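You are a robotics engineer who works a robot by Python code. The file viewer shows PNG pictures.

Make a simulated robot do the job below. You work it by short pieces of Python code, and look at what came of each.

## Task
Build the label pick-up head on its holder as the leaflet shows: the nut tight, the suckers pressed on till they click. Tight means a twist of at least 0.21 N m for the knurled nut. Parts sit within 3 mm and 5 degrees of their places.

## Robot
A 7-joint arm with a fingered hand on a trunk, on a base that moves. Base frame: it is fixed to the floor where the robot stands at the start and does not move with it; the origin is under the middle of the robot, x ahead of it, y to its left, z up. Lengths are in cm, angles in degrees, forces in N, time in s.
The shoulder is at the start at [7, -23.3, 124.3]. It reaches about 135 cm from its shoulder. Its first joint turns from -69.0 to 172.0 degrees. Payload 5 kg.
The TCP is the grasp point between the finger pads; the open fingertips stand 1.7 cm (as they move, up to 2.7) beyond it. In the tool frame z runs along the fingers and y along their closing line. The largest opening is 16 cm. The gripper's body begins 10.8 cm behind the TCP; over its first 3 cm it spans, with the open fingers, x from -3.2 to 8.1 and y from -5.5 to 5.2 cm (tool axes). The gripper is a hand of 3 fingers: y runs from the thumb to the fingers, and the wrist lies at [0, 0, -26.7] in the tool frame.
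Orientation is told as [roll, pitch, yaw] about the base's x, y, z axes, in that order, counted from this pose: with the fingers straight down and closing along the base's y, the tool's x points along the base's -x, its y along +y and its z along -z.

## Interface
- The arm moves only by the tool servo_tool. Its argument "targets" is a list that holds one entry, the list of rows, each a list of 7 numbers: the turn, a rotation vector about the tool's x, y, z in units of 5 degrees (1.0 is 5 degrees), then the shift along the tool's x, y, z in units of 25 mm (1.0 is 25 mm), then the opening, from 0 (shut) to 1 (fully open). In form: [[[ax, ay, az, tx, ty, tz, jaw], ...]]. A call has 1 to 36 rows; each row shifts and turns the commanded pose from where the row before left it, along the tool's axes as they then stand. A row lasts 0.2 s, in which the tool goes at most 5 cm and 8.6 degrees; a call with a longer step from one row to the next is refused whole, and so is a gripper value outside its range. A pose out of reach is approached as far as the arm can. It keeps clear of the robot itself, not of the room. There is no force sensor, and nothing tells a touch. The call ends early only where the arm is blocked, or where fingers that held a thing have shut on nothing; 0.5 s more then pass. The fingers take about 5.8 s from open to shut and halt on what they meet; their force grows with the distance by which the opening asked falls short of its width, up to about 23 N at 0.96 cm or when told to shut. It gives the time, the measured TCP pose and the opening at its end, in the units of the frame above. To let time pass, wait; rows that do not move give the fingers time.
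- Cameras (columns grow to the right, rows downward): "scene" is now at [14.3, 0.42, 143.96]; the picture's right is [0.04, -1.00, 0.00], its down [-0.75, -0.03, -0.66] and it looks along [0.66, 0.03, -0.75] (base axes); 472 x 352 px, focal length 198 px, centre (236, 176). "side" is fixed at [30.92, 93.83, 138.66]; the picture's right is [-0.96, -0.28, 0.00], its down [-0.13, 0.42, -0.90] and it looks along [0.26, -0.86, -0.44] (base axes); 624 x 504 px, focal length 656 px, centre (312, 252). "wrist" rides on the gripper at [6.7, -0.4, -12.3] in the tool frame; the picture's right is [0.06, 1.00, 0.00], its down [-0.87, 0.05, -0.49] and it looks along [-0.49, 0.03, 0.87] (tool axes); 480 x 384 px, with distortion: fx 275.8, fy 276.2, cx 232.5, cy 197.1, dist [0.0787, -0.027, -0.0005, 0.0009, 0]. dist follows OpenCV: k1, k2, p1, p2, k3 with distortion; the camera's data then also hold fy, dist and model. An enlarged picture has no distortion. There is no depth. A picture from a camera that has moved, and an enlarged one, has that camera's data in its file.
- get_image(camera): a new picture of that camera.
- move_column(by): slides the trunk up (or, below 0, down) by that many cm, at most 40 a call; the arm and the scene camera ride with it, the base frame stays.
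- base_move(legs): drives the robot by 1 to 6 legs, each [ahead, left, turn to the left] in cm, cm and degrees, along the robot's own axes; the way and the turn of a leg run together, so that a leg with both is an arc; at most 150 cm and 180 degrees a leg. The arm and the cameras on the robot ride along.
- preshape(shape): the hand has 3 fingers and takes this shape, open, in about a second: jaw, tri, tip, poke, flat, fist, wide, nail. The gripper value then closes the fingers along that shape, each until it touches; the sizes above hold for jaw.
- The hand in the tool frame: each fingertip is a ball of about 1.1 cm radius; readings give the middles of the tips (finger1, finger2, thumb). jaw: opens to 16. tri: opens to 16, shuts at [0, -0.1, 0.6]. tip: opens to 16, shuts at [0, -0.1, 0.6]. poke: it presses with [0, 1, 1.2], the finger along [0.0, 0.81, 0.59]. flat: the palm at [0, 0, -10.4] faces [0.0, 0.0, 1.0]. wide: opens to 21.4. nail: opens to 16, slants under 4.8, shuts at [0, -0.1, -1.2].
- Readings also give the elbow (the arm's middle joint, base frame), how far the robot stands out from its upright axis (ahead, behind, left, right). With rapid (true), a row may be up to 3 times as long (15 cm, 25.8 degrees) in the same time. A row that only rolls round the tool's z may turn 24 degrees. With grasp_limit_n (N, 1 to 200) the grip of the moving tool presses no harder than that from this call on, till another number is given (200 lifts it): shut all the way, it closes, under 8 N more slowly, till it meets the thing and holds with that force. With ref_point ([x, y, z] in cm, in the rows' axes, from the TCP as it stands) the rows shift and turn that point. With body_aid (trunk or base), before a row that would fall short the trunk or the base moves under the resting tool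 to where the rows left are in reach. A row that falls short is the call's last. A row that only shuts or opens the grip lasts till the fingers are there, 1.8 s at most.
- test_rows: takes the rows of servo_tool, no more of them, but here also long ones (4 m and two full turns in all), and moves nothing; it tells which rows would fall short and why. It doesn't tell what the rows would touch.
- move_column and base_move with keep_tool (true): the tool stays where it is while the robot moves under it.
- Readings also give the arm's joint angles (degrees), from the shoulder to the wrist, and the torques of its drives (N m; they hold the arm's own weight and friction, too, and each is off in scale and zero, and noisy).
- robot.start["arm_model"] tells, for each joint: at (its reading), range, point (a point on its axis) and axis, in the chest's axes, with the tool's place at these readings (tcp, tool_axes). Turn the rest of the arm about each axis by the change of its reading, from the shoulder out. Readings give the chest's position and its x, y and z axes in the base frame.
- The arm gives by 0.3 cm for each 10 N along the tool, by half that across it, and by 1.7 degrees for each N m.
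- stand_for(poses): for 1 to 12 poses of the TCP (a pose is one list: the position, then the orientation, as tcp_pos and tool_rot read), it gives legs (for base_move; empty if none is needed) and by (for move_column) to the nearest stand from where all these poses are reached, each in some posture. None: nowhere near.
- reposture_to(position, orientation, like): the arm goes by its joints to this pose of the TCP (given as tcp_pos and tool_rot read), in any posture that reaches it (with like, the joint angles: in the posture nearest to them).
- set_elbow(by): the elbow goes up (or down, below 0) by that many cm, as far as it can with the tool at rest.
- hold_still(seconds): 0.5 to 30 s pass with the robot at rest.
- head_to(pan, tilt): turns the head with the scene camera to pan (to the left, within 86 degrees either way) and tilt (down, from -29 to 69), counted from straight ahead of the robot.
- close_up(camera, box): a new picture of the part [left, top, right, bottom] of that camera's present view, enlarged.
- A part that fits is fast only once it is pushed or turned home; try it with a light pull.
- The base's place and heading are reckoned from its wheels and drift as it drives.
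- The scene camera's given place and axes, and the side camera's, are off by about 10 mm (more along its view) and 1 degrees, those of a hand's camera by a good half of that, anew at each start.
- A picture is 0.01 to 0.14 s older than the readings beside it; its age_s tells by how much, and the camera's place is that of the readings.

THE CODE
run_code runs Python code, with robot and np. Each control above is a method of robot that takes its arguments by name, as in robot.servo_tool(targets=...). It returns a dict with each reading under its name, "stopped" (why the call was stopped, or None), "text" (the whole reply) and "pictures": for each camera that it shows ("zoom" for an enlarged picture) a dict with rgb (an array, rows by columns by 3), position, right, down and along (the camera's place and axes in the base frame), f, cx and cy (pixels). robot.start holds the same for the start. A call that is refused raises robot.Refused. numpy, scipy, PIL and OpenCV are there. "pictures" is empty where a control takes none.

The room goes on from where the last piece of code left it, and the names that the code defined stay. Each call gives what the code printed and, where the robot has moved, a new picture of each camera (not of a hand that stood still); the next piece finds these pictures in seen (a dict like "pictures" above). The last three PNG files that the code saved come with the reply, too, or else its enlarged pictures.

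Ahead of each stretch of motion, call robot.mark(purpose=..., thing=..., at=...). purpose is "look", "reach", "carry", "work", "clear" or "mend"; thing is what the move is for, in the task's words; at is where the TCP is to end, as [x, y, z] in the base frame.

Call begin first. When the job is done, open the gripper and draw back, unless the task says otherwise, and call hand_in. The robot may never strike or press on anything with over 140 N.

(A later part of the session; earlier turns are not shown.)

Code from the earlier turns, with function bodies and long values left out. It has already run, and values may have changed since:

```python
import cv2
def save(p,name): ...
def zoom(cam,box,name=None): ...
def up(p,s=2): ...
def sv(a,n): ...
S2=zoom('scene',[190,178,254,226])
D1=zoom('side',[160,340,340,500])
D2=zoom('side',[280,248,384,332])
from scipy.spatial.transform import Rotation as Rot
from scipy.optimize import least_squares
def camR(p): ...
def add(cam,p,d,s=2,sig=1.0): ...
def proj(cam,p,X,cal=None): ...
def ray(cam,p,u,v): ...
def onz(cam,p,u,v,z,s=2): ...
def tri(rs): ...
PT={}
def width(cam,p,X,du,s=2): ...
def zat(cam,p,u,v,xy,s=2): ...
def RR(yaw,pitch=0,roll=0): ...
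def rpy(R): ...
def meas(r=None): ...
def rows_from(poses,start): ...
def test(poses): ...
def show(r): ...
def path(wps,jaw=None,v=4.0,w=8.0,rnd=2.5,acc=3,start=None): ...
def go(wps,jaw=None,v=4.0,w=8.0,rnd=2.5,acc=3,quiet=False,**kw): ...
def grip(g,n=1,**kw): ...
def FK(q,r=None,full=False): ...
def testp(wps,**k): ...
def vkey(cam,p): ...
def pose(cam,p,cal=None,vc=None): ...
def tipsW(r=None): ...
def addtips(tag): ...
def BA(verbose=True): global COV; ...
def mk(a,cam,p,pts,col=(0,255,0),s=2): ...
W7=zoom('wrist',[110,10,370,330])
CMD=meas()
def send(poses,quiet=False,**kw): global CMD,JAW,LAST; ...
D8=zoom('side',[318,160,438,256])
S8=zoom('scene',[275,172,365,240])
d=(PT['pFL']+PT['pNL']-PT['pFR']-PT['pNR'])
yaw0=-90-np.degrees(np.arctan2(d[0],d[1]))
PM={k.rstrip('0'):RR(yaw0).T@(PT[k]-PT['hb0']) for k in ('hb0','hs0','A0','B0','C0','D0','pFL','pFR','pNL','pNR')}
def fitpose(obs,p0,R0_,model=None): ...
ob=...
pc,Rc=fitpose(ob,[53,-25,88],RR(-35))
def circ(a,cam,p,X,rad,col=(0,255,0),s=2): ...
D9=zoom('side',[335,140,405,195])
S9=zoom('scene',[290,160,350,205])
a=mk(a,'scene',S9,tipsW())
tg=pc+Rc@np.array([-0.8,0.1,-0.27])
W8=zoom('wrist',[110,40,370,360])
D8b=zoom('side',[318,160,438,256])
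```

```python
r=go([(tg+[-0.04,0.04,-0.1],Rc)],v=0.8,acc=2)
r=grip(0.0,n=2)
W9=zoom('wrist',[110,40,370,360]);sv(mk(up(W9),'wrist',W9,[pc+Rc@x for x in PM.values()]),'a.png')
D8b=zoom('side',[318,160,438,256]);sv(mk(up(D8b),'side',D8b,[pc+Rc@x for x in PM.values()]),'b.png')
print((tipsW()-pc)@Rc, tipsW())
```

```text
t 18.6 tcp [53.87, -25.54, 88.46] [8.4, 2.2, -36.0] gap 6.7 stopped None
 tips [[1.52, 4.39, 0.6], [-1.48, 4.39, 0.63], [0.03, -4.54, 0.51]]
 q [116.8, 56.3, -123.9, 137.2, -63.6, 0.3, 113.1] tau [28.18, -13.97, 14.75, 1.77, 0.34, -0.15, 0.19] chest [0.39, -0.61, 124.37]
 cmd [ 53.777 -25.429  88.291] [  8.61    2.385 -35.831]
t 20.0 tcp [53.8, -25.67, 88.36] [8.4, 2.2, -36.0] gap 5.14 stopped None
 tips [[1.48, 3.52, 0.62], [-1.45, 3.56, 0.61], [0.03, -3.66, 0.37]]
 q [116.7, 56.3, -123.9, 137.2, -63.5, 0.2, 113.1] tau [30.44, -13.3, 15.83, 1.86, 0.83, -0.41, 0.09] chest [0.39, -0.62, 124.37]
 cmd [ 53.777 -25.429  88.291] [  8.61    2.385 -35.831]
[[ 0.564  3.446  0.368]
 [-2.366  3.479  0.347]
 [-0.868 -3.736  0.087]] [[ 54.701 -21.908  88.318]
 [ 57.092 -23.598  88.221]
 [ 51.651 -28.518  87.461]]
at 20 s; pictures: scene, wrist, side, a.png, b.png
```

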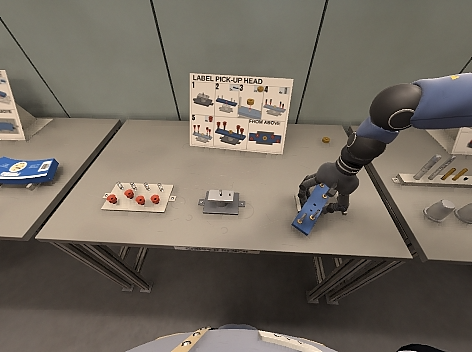

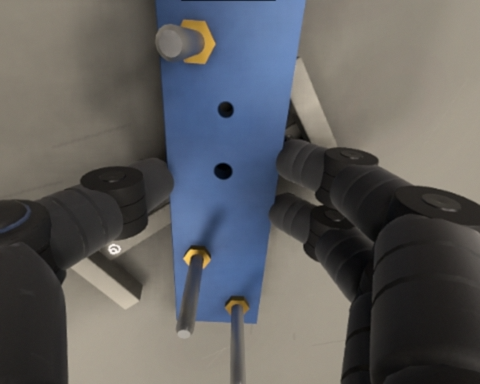

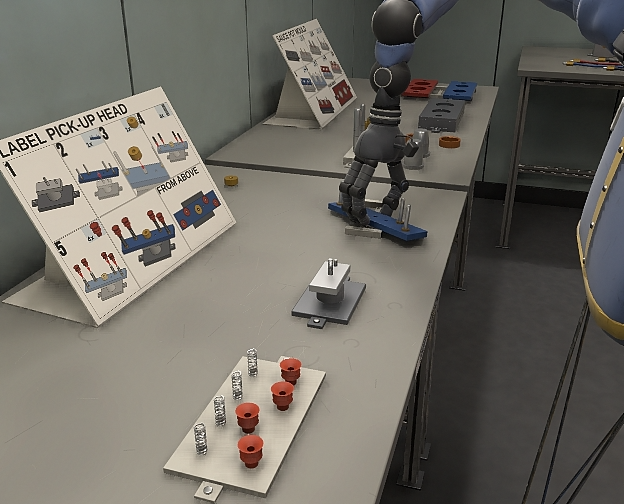

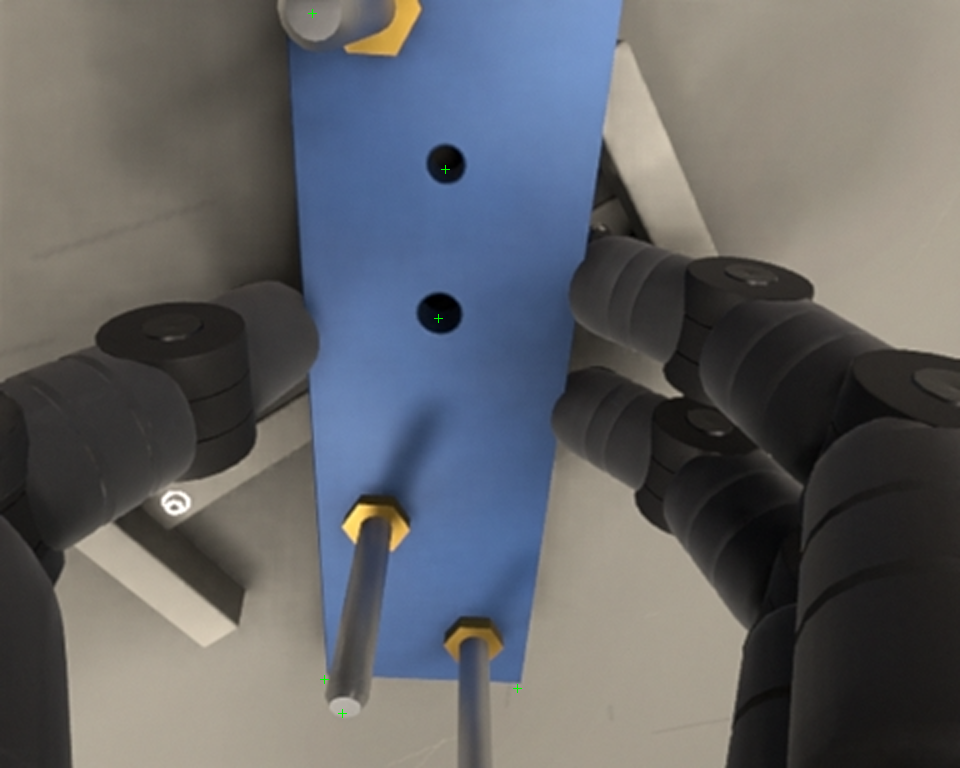

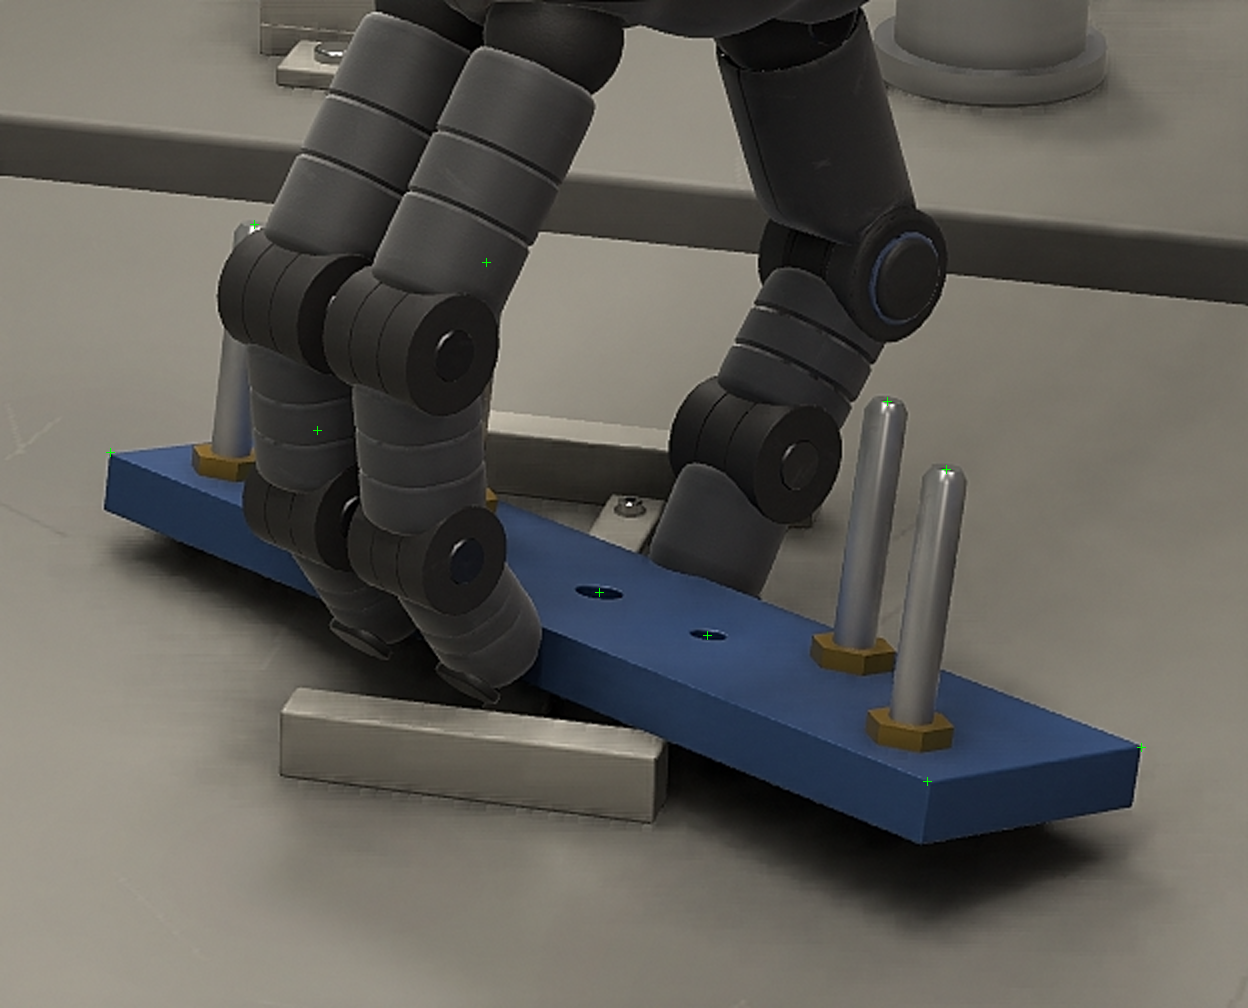

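```python
robot.mark(purpose='mend',thing='blue plate',at=[54.3,-28,89])
r=go([([53.9,-25.9,89.9],-38)],v=0.6,w=2.5,acc=2)
W10=zoom('wrist',[110,40,370,360]);sv(up(W10),'a.png')
D10=zoom('side',[318,160,438,256]);sv(up(D10),'b.png')
```

```text
t 21.5 tcp [53.96, -26.0, 89.8] [0.1, 0.0, -37.9] gap 5.07 stopped None
 tips [[1.53, 3.55, 0.63], [-1.45, 3.56, 0.61], [0.02, -3.73, 0.53]]
 q [118.3, 49.6, -123.5, 136.0, -69.6, 4.4, 119.6] tau [35.16, -12.6, 16.89, 0.46, -0.29, 0.0, 0.11] chest [0.57, -0.48, 124.19]
 cmd [ 53.9 -25.9  89.9] [ -0.   0. -38.]
at 22 s; pictures: scene, wrist, side, a.png, b.png
```

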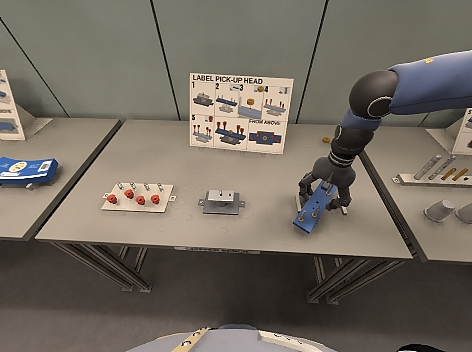

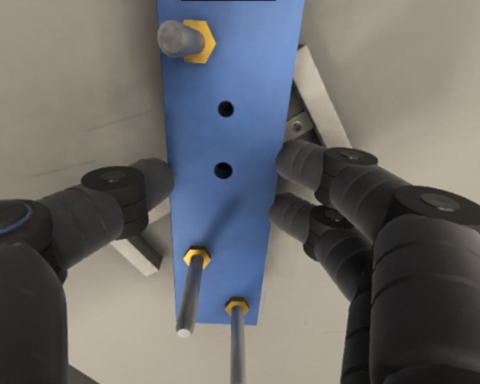

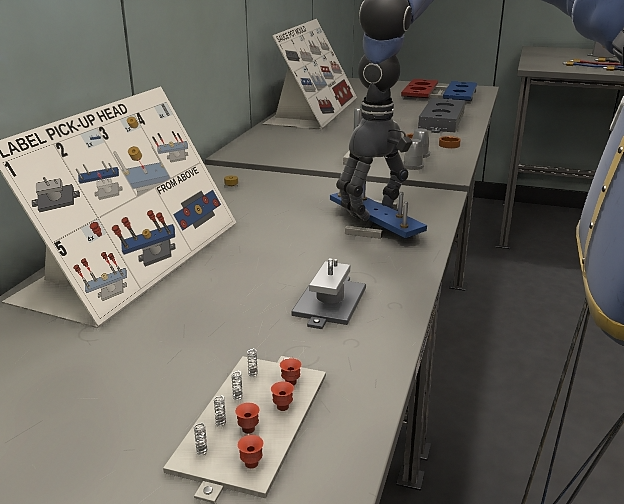

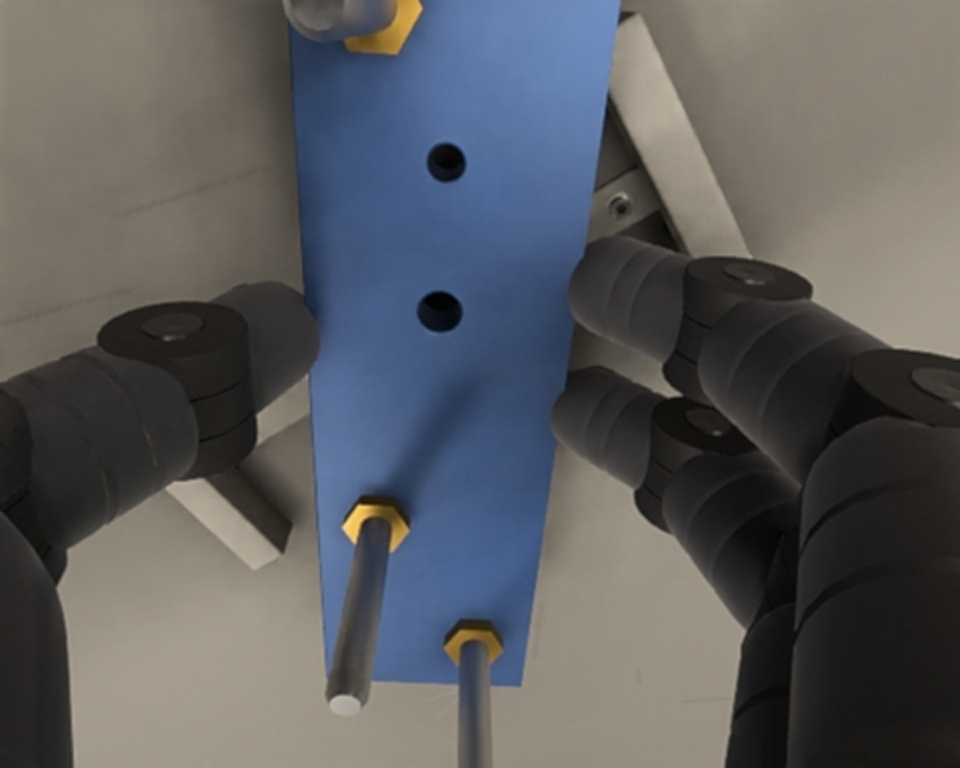

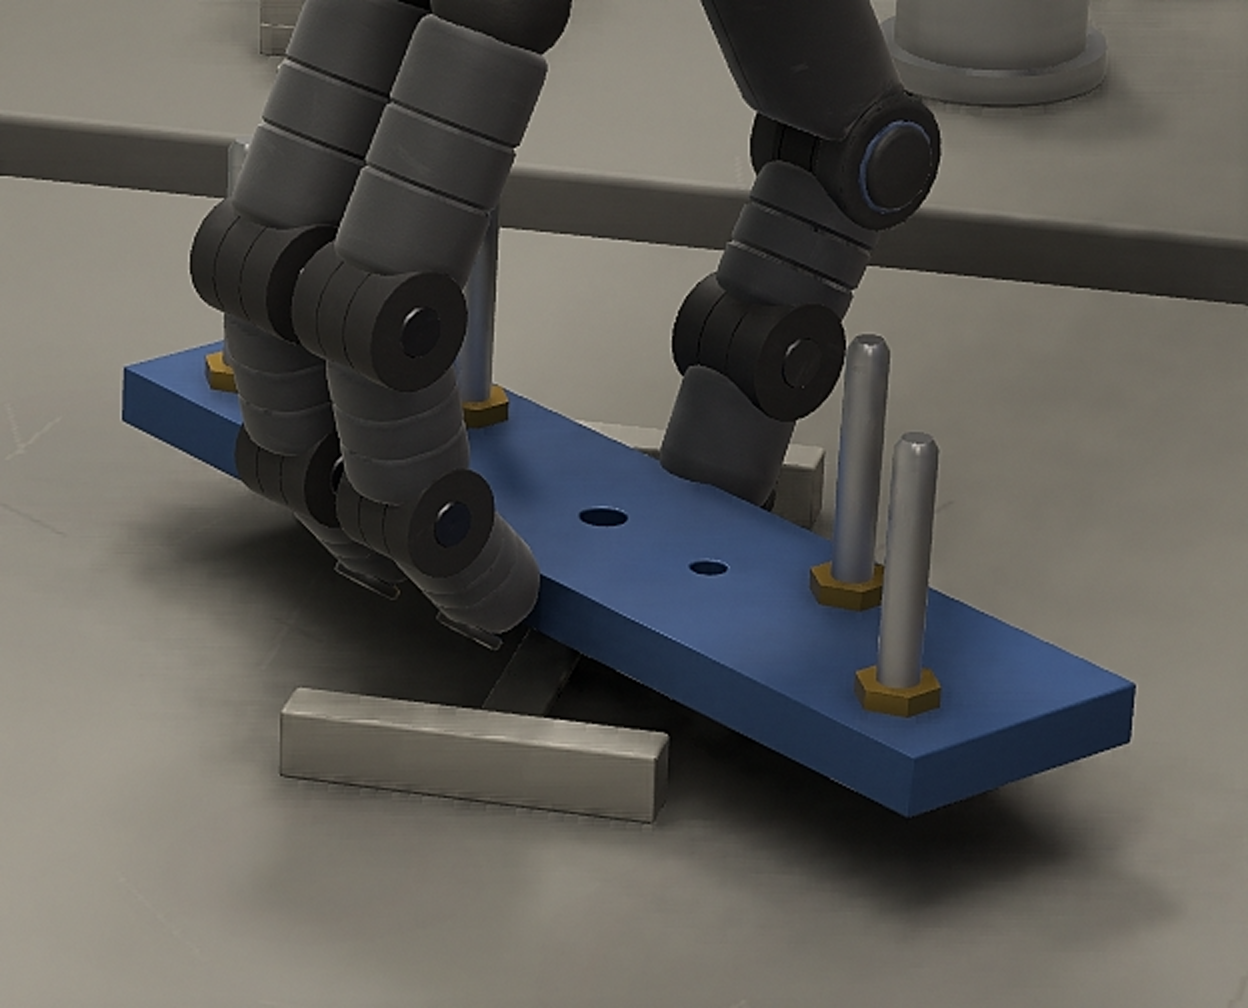

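```python
c=np.array([54.15,-27.2,88.73]);Ry=RR(-74)
t1=c+Ry@np.array([-0.9,0,-0.3])
r=go([(t1+[0,0,0.75],Ry),(t1,Ry)],v=0.5,w=5,rnd=0.3,acc=2)
if not r['stopped']:
    r=grip(0.40,n=1)
W11=zoom('wrist',[110,40,370,360]);sv(mk(up(W11),'wrist',W11,[c+Ry@x for x in PM.values()]),'a.png')
D11=zoom('side',[318,160,438,256]);sv(mk(up(D11),'side',D11,[c+Ry@x for x in PM.values()]),'b.png')
```

```text
t 24.0 tcp [54.41, -28.01, 88.91] [0.2, 0.0, -74.0] gap 5.07 stopped None
 tips [[1.53, 3.55, 0.63], [-1.45, 3.56, 0.61], [0.02, -3.73, 0.53]]
 q [118.0, 51.7, -124.5, 135.1, -69.9, 3.3, 152.6] tau [33.66, -12.99, 16.55, 0.48, -0.4, -0.53, 0.14] chest [0.55, -0.49, 124.19]
 cmd [ 54.398 -28.065  89.03 ] [  0.   0. -74.]
t 25.2 tcp [54.29, -28.01, 88.72] [0.3, 0.0, -74.0] gap 6.38 stopped None
 tips [[1.57, 4.15, 0.65], [-1.46, 4.18, 0.61], [-0.01, -4.4, 0.46]]
 q [117.8, 51.8, -124.5, 135.0, -69.8, 3.1, 152.5] tau [32.58, -13.5, 15.44, 1.0, -0.28, -0.13, 0.11] chest [0.53, -0.5, 124.19]
 cmd [ 54.398 -28.065  89.03 ] [  0.   0. -74.]
at 25 s; pictures: scene, wrist, side, a.png, b.png
```

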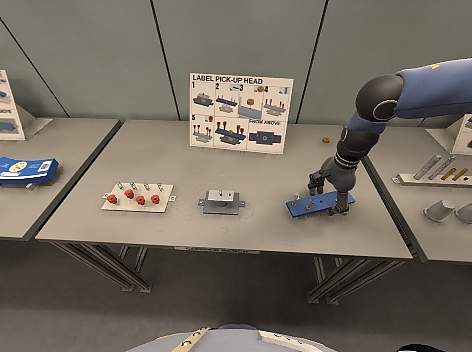

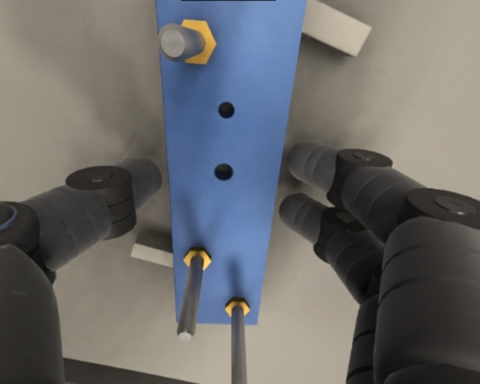

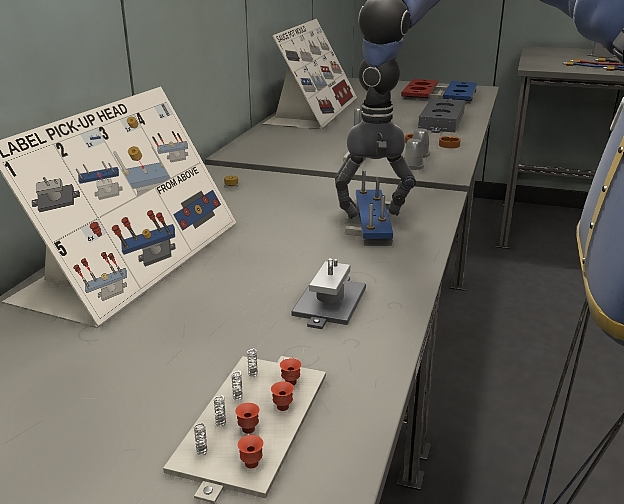

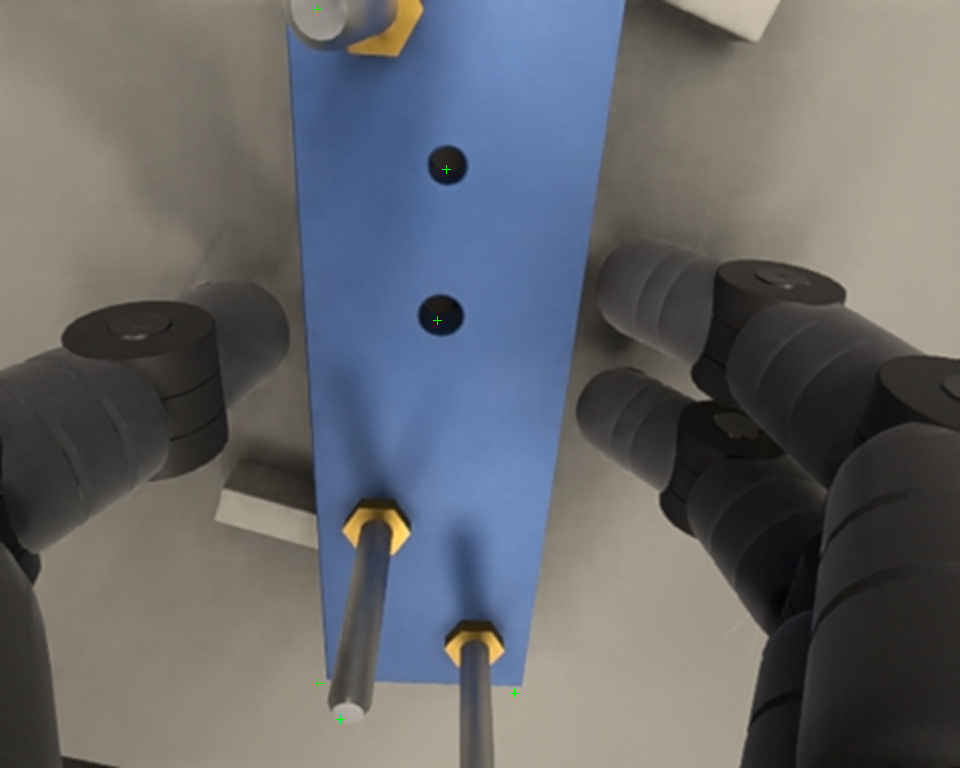

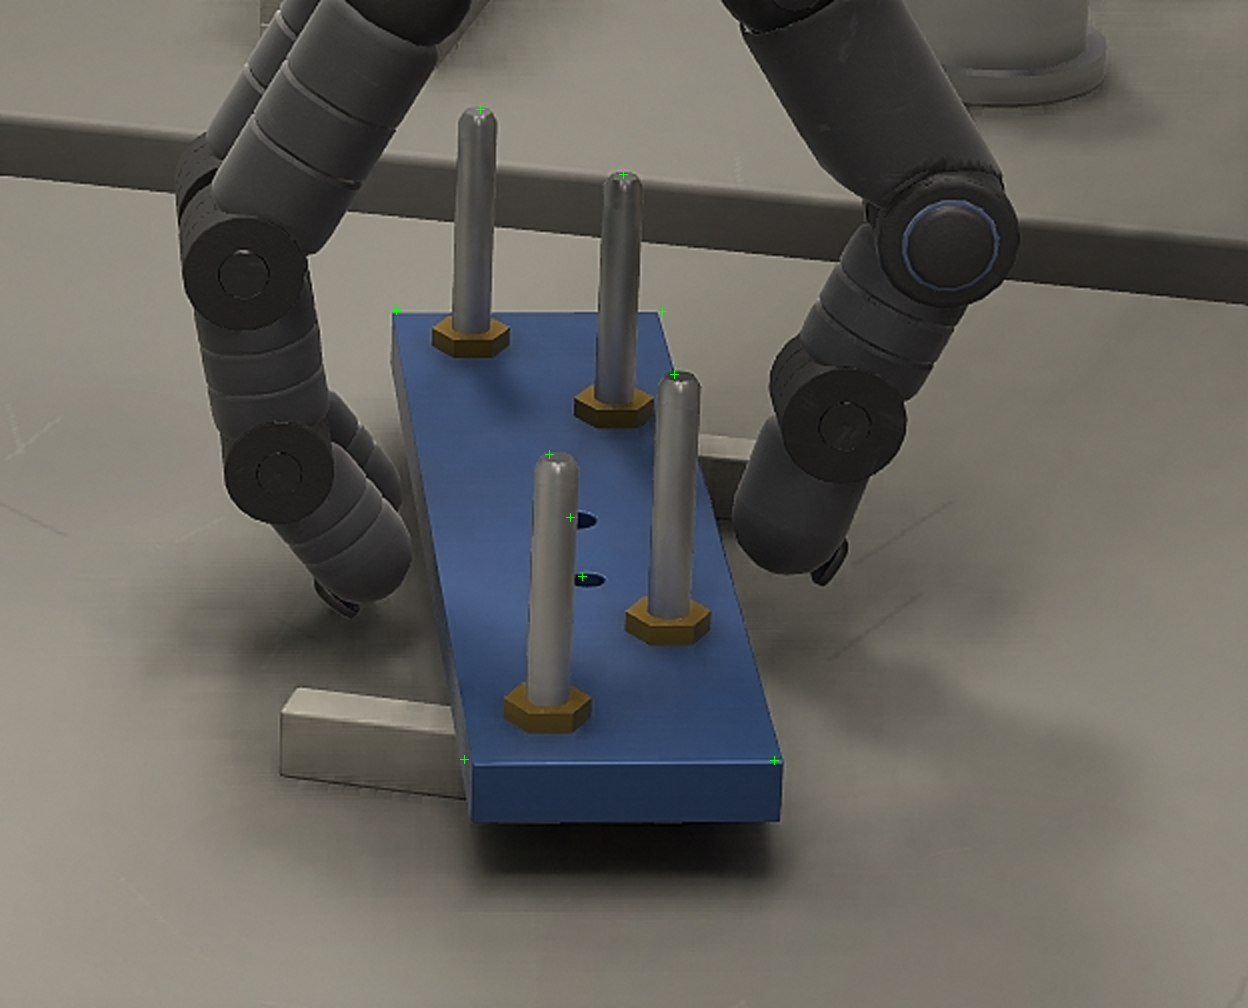

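```python
t2=c+Ry@np.array([0.0,0.03,0.33])
r=go([(t2,Ry)],v=0.6,acc=1)
r=grip(0.0,n=2)
W12=zoom('wrist',[110,60,370,330]);sv(up(W12),'a.png')
robot.mark(purpose='carry',thing='blue plate',at=[54.0,6.7,91.9])
r=go([(t2+[0,0,1.5],-72),([54.1,-24,92.0],-50)],v=1.2,w=5,rnd=1)
W13=zoom('wrist',[110,60,370,330]);sv(up(W13),'b.png')
sv(up(zoom('side',[318,150,438,246])),'c.png')
```

```text
t 26.1 tcp [54.16, -27.17, 88.3] [0.3, 0.0, -74.0] gap 6.38 stopped None
 tips [[1.57, 4.15, 0.65], [-1.46, 4.18, 0.61], [-0.01, -4.4, 0.46]]
 q [116.9, 50.8, -124.3, 135.3, -69.4, 2.4, 153.8] tau [33.32, -12.06, 15.56, 1.94, -0.2, -0.21, 0.06] chest [0.54, -0.49, 124.19]
 cmd [ 54.179 -27.192  88.4  ] [  0.   0. -74.]
t 28.2 tcp [54.16, -27.19, 88.3] [0.3, 0.0, -74.0] gap 5.11 stopped None
 tips [[1.5, 3.61, 0.58], [-1.53, 3.61, 0.59], [-0.04, -3.67, 0.44]]
 q [116.9, 50.9, -124.3, 135.3, -69.4, 2.4, 153.7] tau [34.48, -12.83, 17.53, 1.96, -0.23, -0.25, 0.15] chest [0.56, -0.51, 124.18]
 cmd [ 54.179 -27.192  88.4  ] [  0.   0. -74.]
t 30.4 tcp [54.02, -24.18, 91.95] [0.1, 0.0, -49.8] gap 5.12 stopped None
 tips [[1.5, 3.61, 0.58], [-1.53, 3.61, 0.59], [-0.04, -3.67, 0.44]]
 q [119.7, 47.5, -122.0, 136.2, -69.8, 6.8, 134.3] tau [36.02, -12.5, 17.62, 0.25, -0.27, 0.02, 0.12] chest [0.57, -0.49, 124.19]
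 cmd [ 54.1 -24.   92. ] [  0.   0. -50.]
at 30 s; pictures: scene, wrist, side, a.png, b.png, c.png
```

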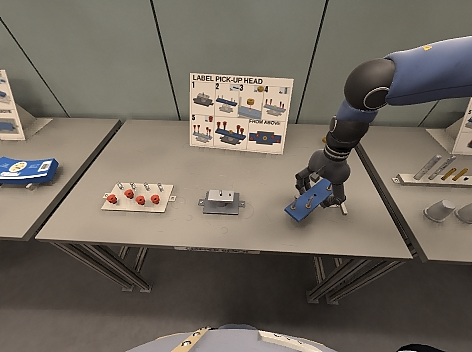

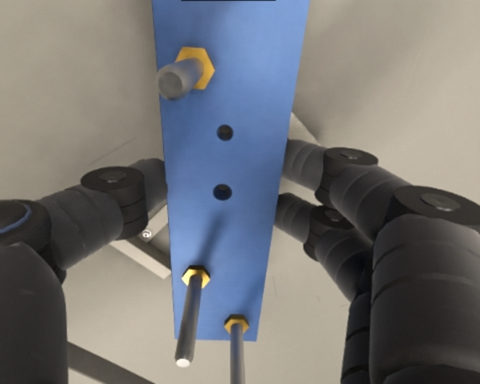

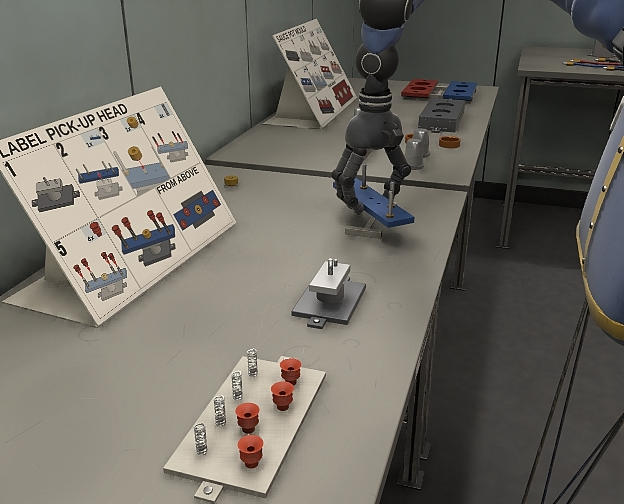

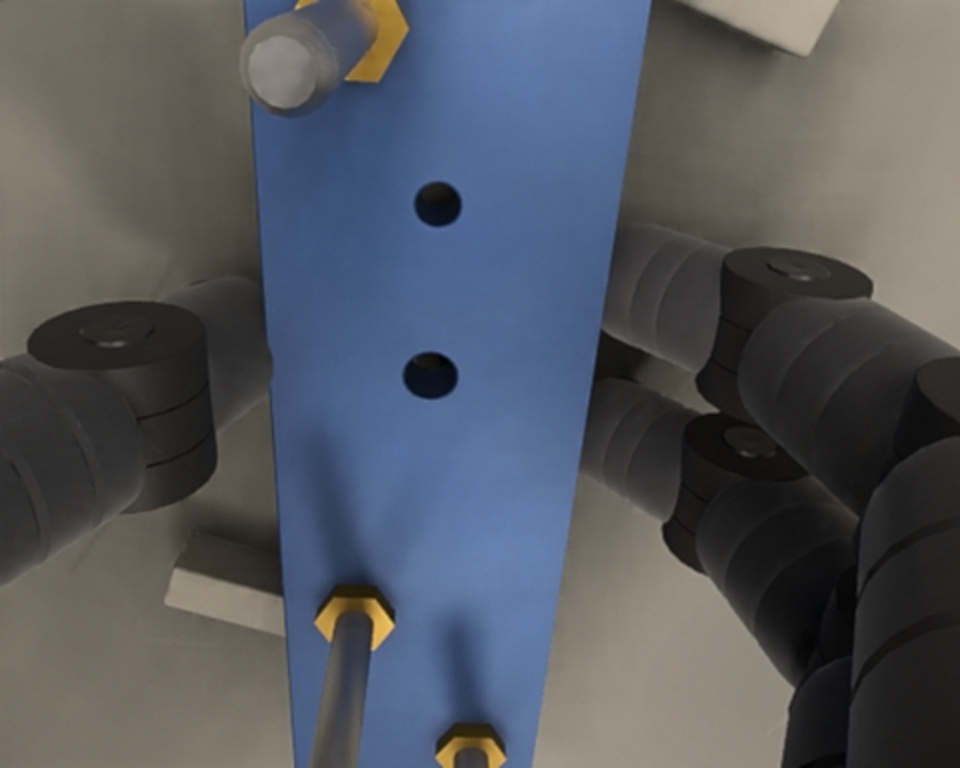

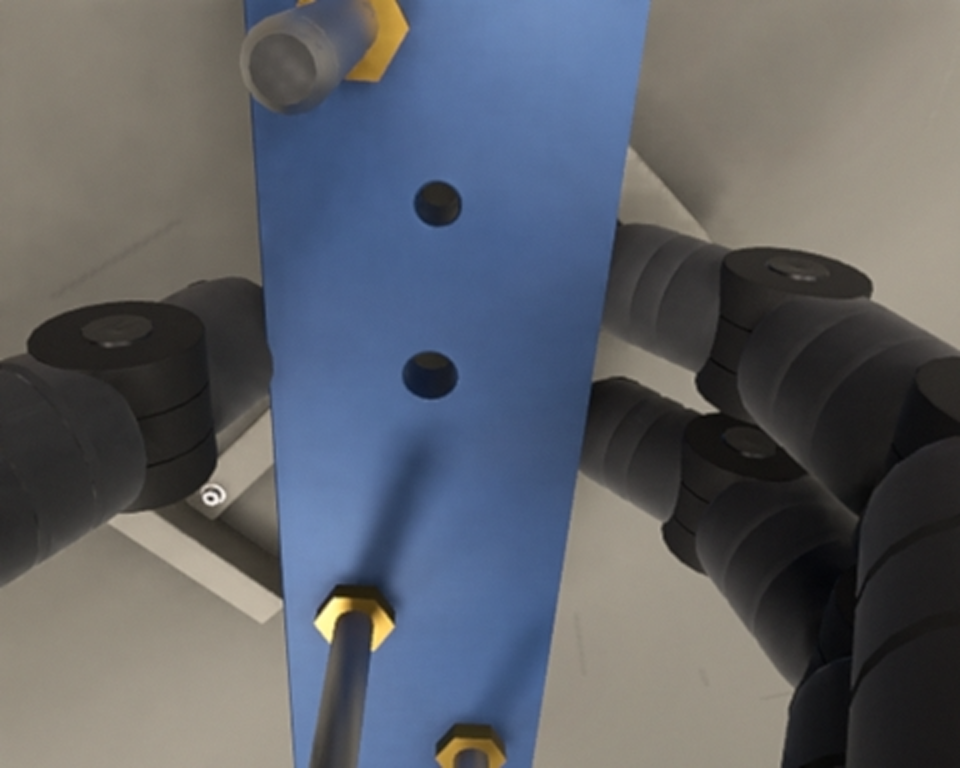

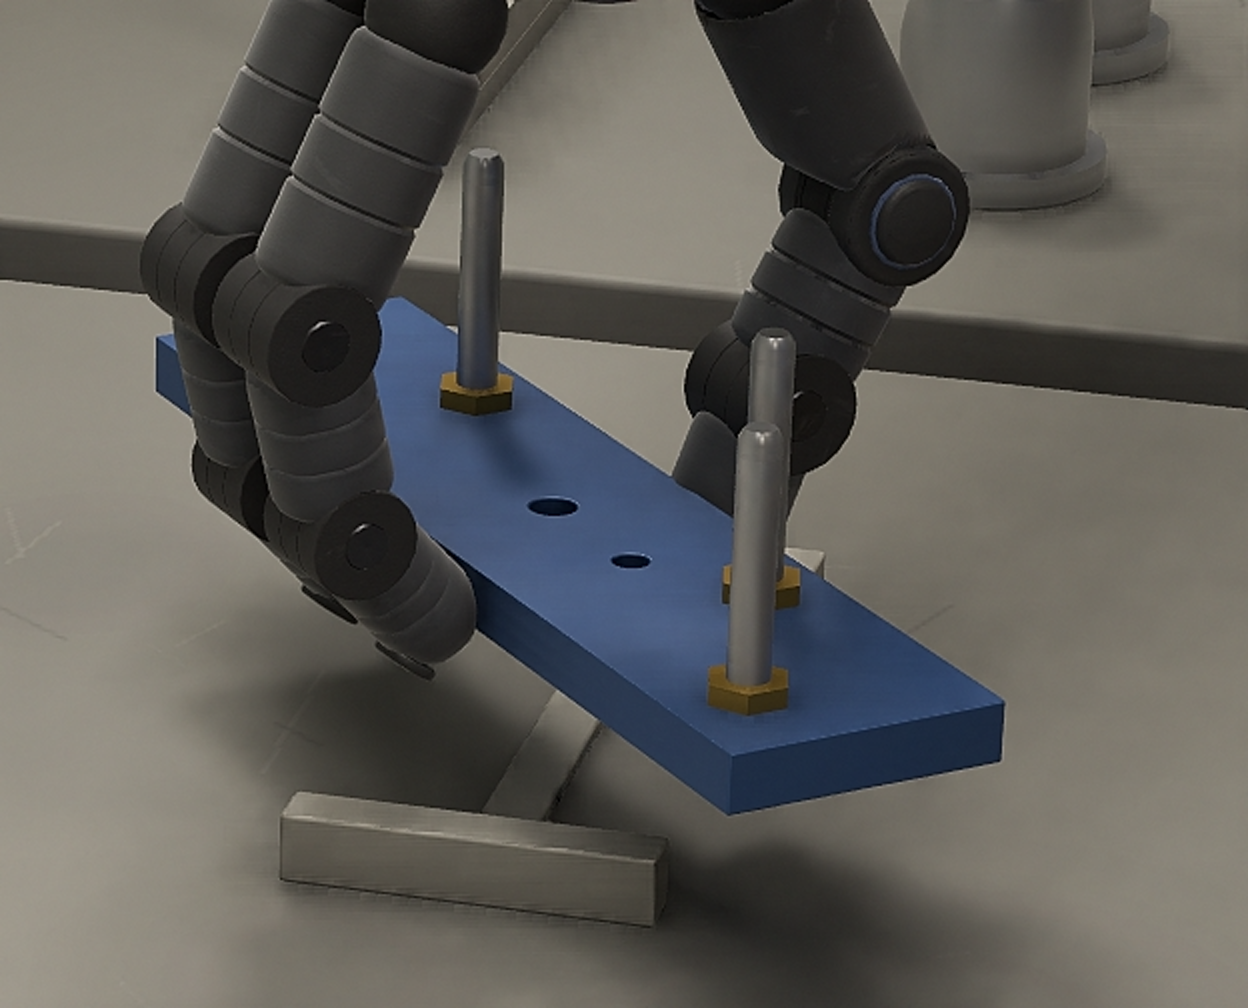

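```python
p,R=meas()
pc,Rc=fitpose([('wrist',W13,dict(hb=(430.5,375),hs=(438,203.5),B=(281,70)))],p+[0,0,.4],R)
print(R.T@(pc-p),Rot.from_matrix(R.T@Rc).as_rotvec(degrees=True))
s=PT['stud'];t=s-RR(89)@np.array([0.03,0,0])
r=go([([54,-14,96.3],10),([t[0],t[1]-3,96.5],80),([t[0],t[1],95.8],89),([t[0],t[1],94.9],89)],v=1.8,w=5.5,rnd=2)
p,R=meas(); pp=[p+R@(x+[0.03,0,-0.43]) for x in PM.values()]
W7=zoom('wrist',[110,60,370,330]);sv(mk(up(W7),'wrist',W7,pp+[PT['stud'],PT['pin']]),'a.png')
D7=zoom('side',[265,190,395,335]);sv(mk(up(D7),'side',D7,pp+[PT['stud'],PT['pin'],PT['hbL']]),'b.png')
S7=zoom('scene',[172,150,274,226]);sv(mk(up(S7),'scene',S7,pp+[PT['stud'],PT['pin'],PT['hbL']]),'c.png')
```

```text
res [-0.  0.  0.  0. -0.  0.]
[ 0.014 -0.077 -0.237] [ 0.422  0.296 -0.362]
t 36.5 tcp [53.78, 6.57, 94.88] [0.1, -0.3, 88.8] gap 5.12 stopped None
 tips [[1.5, 3.61, 0.58], [-1.53, 3.61, 0.59], [-0.04, -3.67, 0.44]]
 q [118.8, 12.3, -112.3, 125.5, -61.2, 14.0, 22.4] tau [42.47, 1.24, 17.81, -1.87, -0.15, -0.19, 0.14] chest [0.56, -0.16, 124.16]
 cmd [53.99   6.694 94.9  ] [ 0.  0. 89.]
at 37 s; pictures: scene, wrist, side, a.png, b.png, c.png
```

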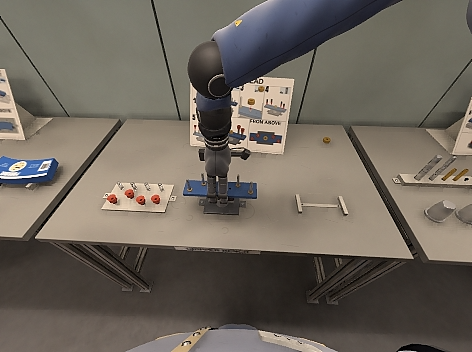

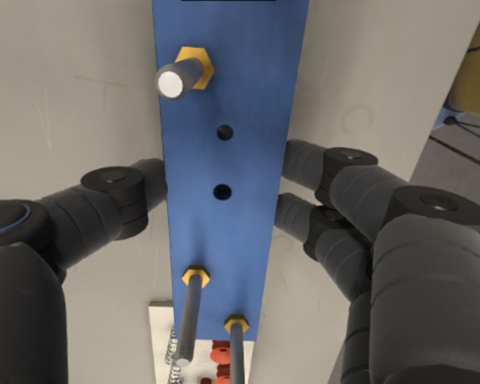

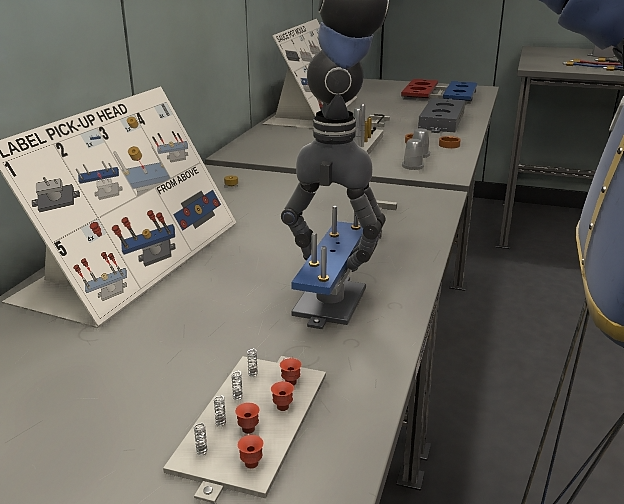

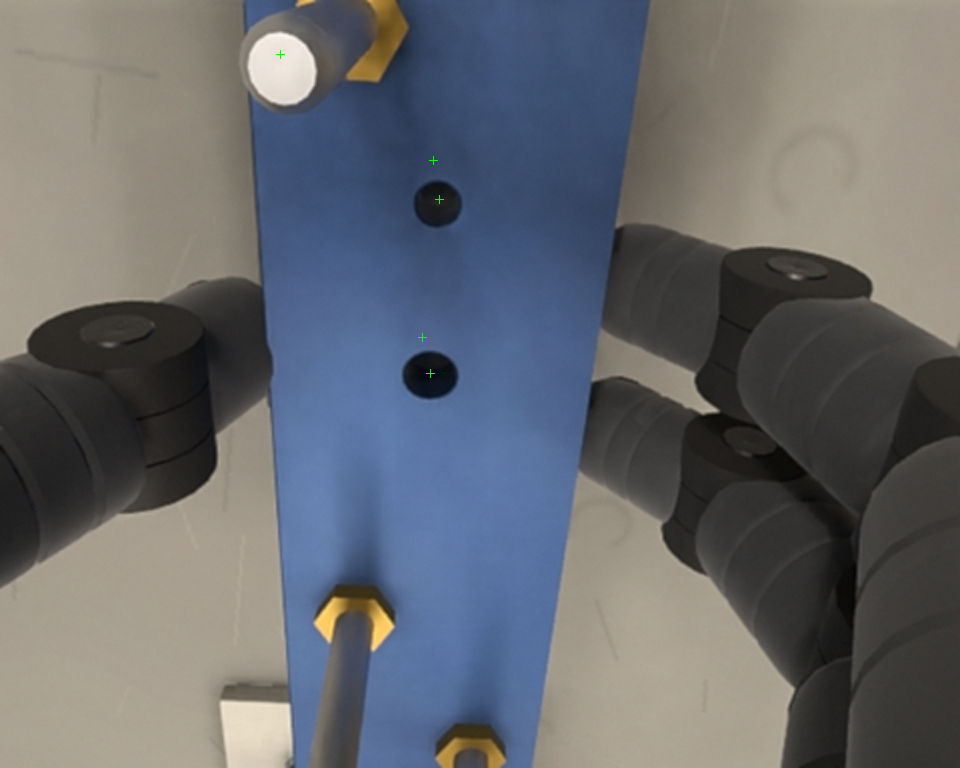

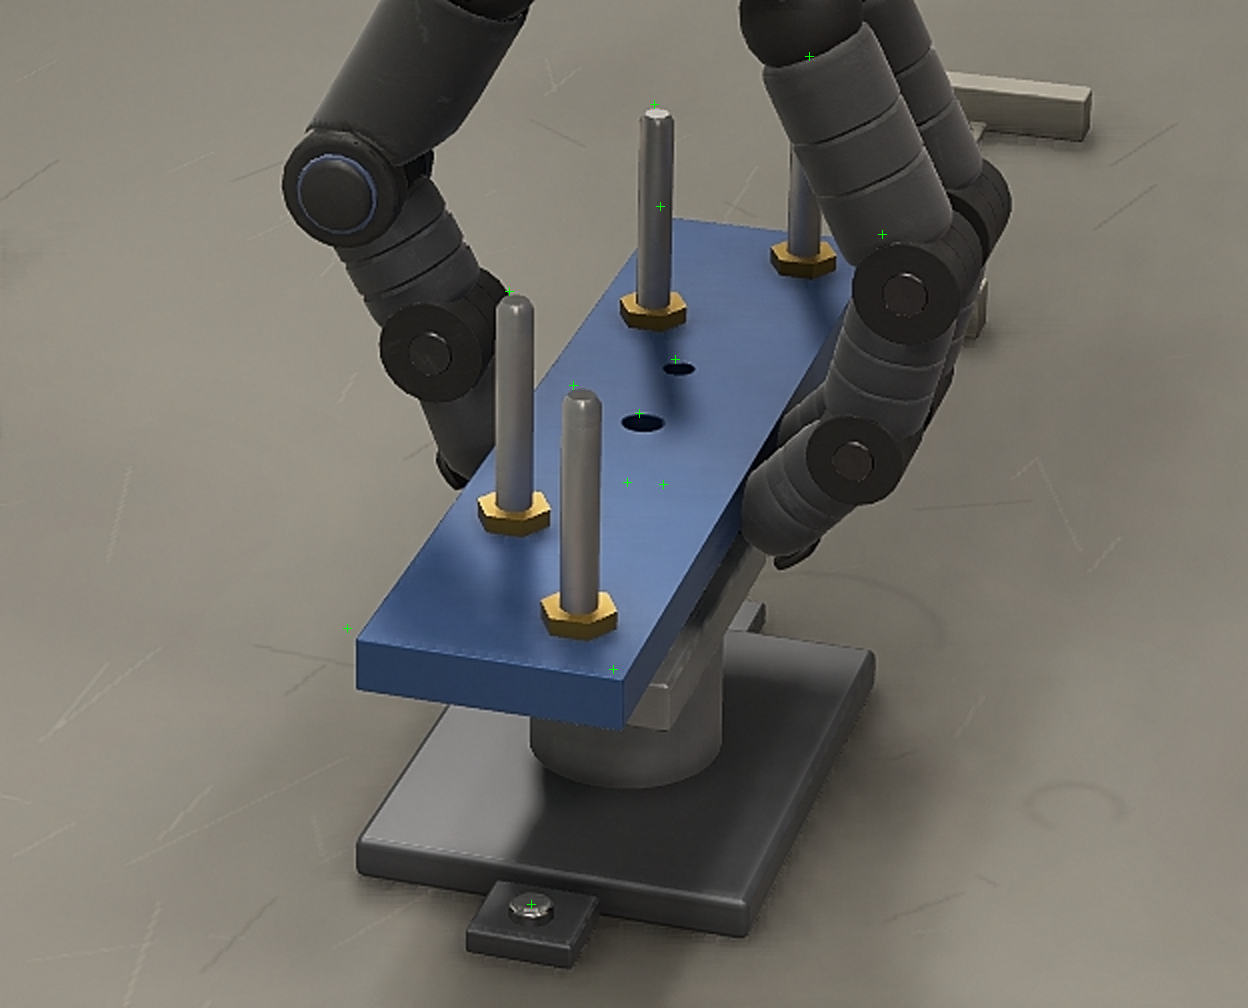

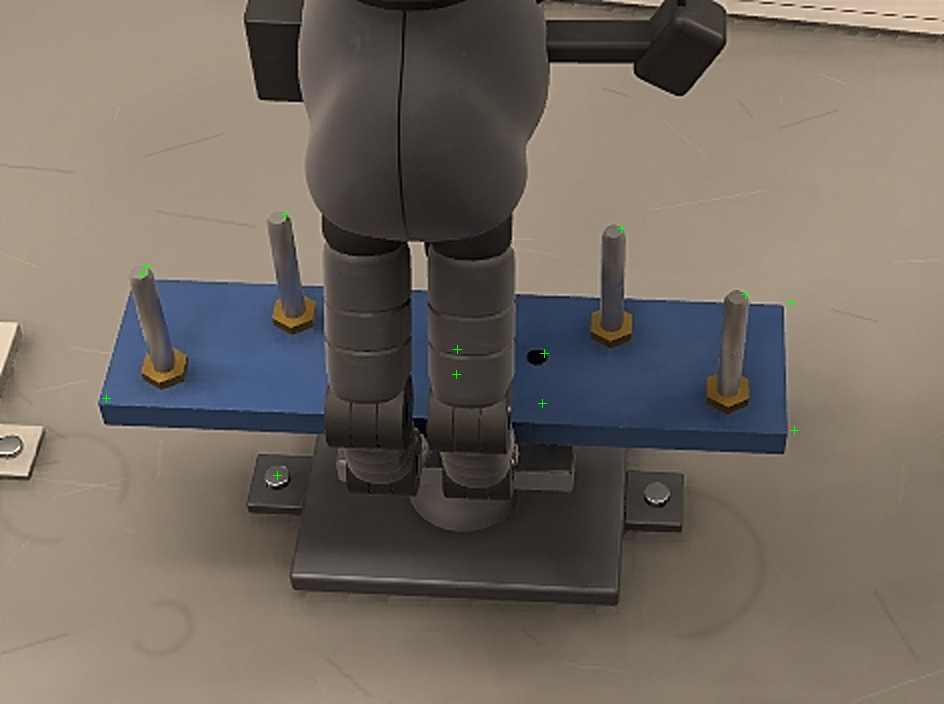

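```python
ob=[('side',D7,dict(hb=(643,423),hs=(679,368.5),B=(657,114),C=(515,299),D=(582,395),pNR=(356,640),pFR=(624,681))),
('scene',S7,dict(D=(141,273),C=(279,218),B=(614,231),A=(737,296),hs=(537,357),pFR=(100,403),pFL=(787,433),pNL=(784,305)))]
pc,Rc=fitpose(ob,p,R);print(pc,rpy(Rc),'hs',pc+Rc@PM['hs'])
print('stud',PT['stud'],'pin',PT['pin'],'holder centre',np.mean([PT[k] for k in ('hFL','hFR','hNL','hNR')],0))
print(2*proj('scene',S7,[PT['hbL'],PT['bNL'],PT['bNR']]),2*proj('side',D7,PT['hbL']))
for k,(cam,pp_,uv) in (('stud',('side',D2,(606,137))),('stud',('scene',S2,(473,180))),('pin',('side',D2,(669,141))),('pin',('scene',S2,(609,226))),('hbL',('scene',S2,(187,340)))): print(k,cam,2*proj(cam,pp_,PT[k])-uv)
```

```text
res [-0.  -0.7 -0.6 -0.6 -1.2 -1.1 -0.3  1.9 -0.7 -0.2 -0.6 -0.4 -0.9 -2.4 -1.3  1.3 -1.5  1.9  0.3  1.1  1.6  1.1  0.4  0.5 -1.   2.2  0.6  0.1  0.1  0.3]
[53.63   6.773 95.221] [ 0.256 -0.427 89.361] hs [53.597  3.778 95.201]
stud [53.989  6.664 93.644] pin [53.916  3.688 92.178] holder centre [53.969  6.671 91.04 ]
[[277.157 475.854]
 [291.174 576.704]
 [617.862 591.52 ]] [531.134 904.614]
stud side [ 0.222 -0.201]
stud scene [ 0.803 -0.272]
pin side [-0.596 -0.594]
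pin scene [0.155 0.416]
hbL scene [1.252 0.3  ]
at 37 s; pictures: none, as the robot has not moved
```

```python
dR=RR(88.75)@Rc.T
r=go([(CMD[0]+[0.355,-0.09,-0.25],dR@CMD[1])],v=0.4,acc=1)
tgt=np.array([53.985,6.68,94.97]);pp=[tgt+RR(88.75)@x for x in PM.values()]
D7=zoom('side',[265,190,395,335]);sv(mk(up(D7),'side',D7,pp+[PT['hbL']]),'b.png')
S7=zoom('scene',[172,150,274,226]);sv(mk(up(S7),'scene',S7,pp+[PT['hbL']]),'c.png')
```

```text
t 37.5 tcp [54.26, 6.55, 94.62] [-0.4, 0.3, 88.7] gap 5.12 stopped None
 tips [[1.5, 3.61, 0.58], [-1.53, 3.61, 0.59], [-0.04, -3.67, 0.44]]
 q [118.8, 11.9, -112.6, 124.8, -61.6, 13.9, 22.0] tau [43.01, 0.69, 18.03, -2.52, -0.42, -0.02, 0.18] chest [0.56, -0.16, 124.16]
 cmd [54.345  6.604 94.65 ] [-0.259  0.425 88.387]
at 38 s; pictures: scene, wrist, side, b.png, c.png
```

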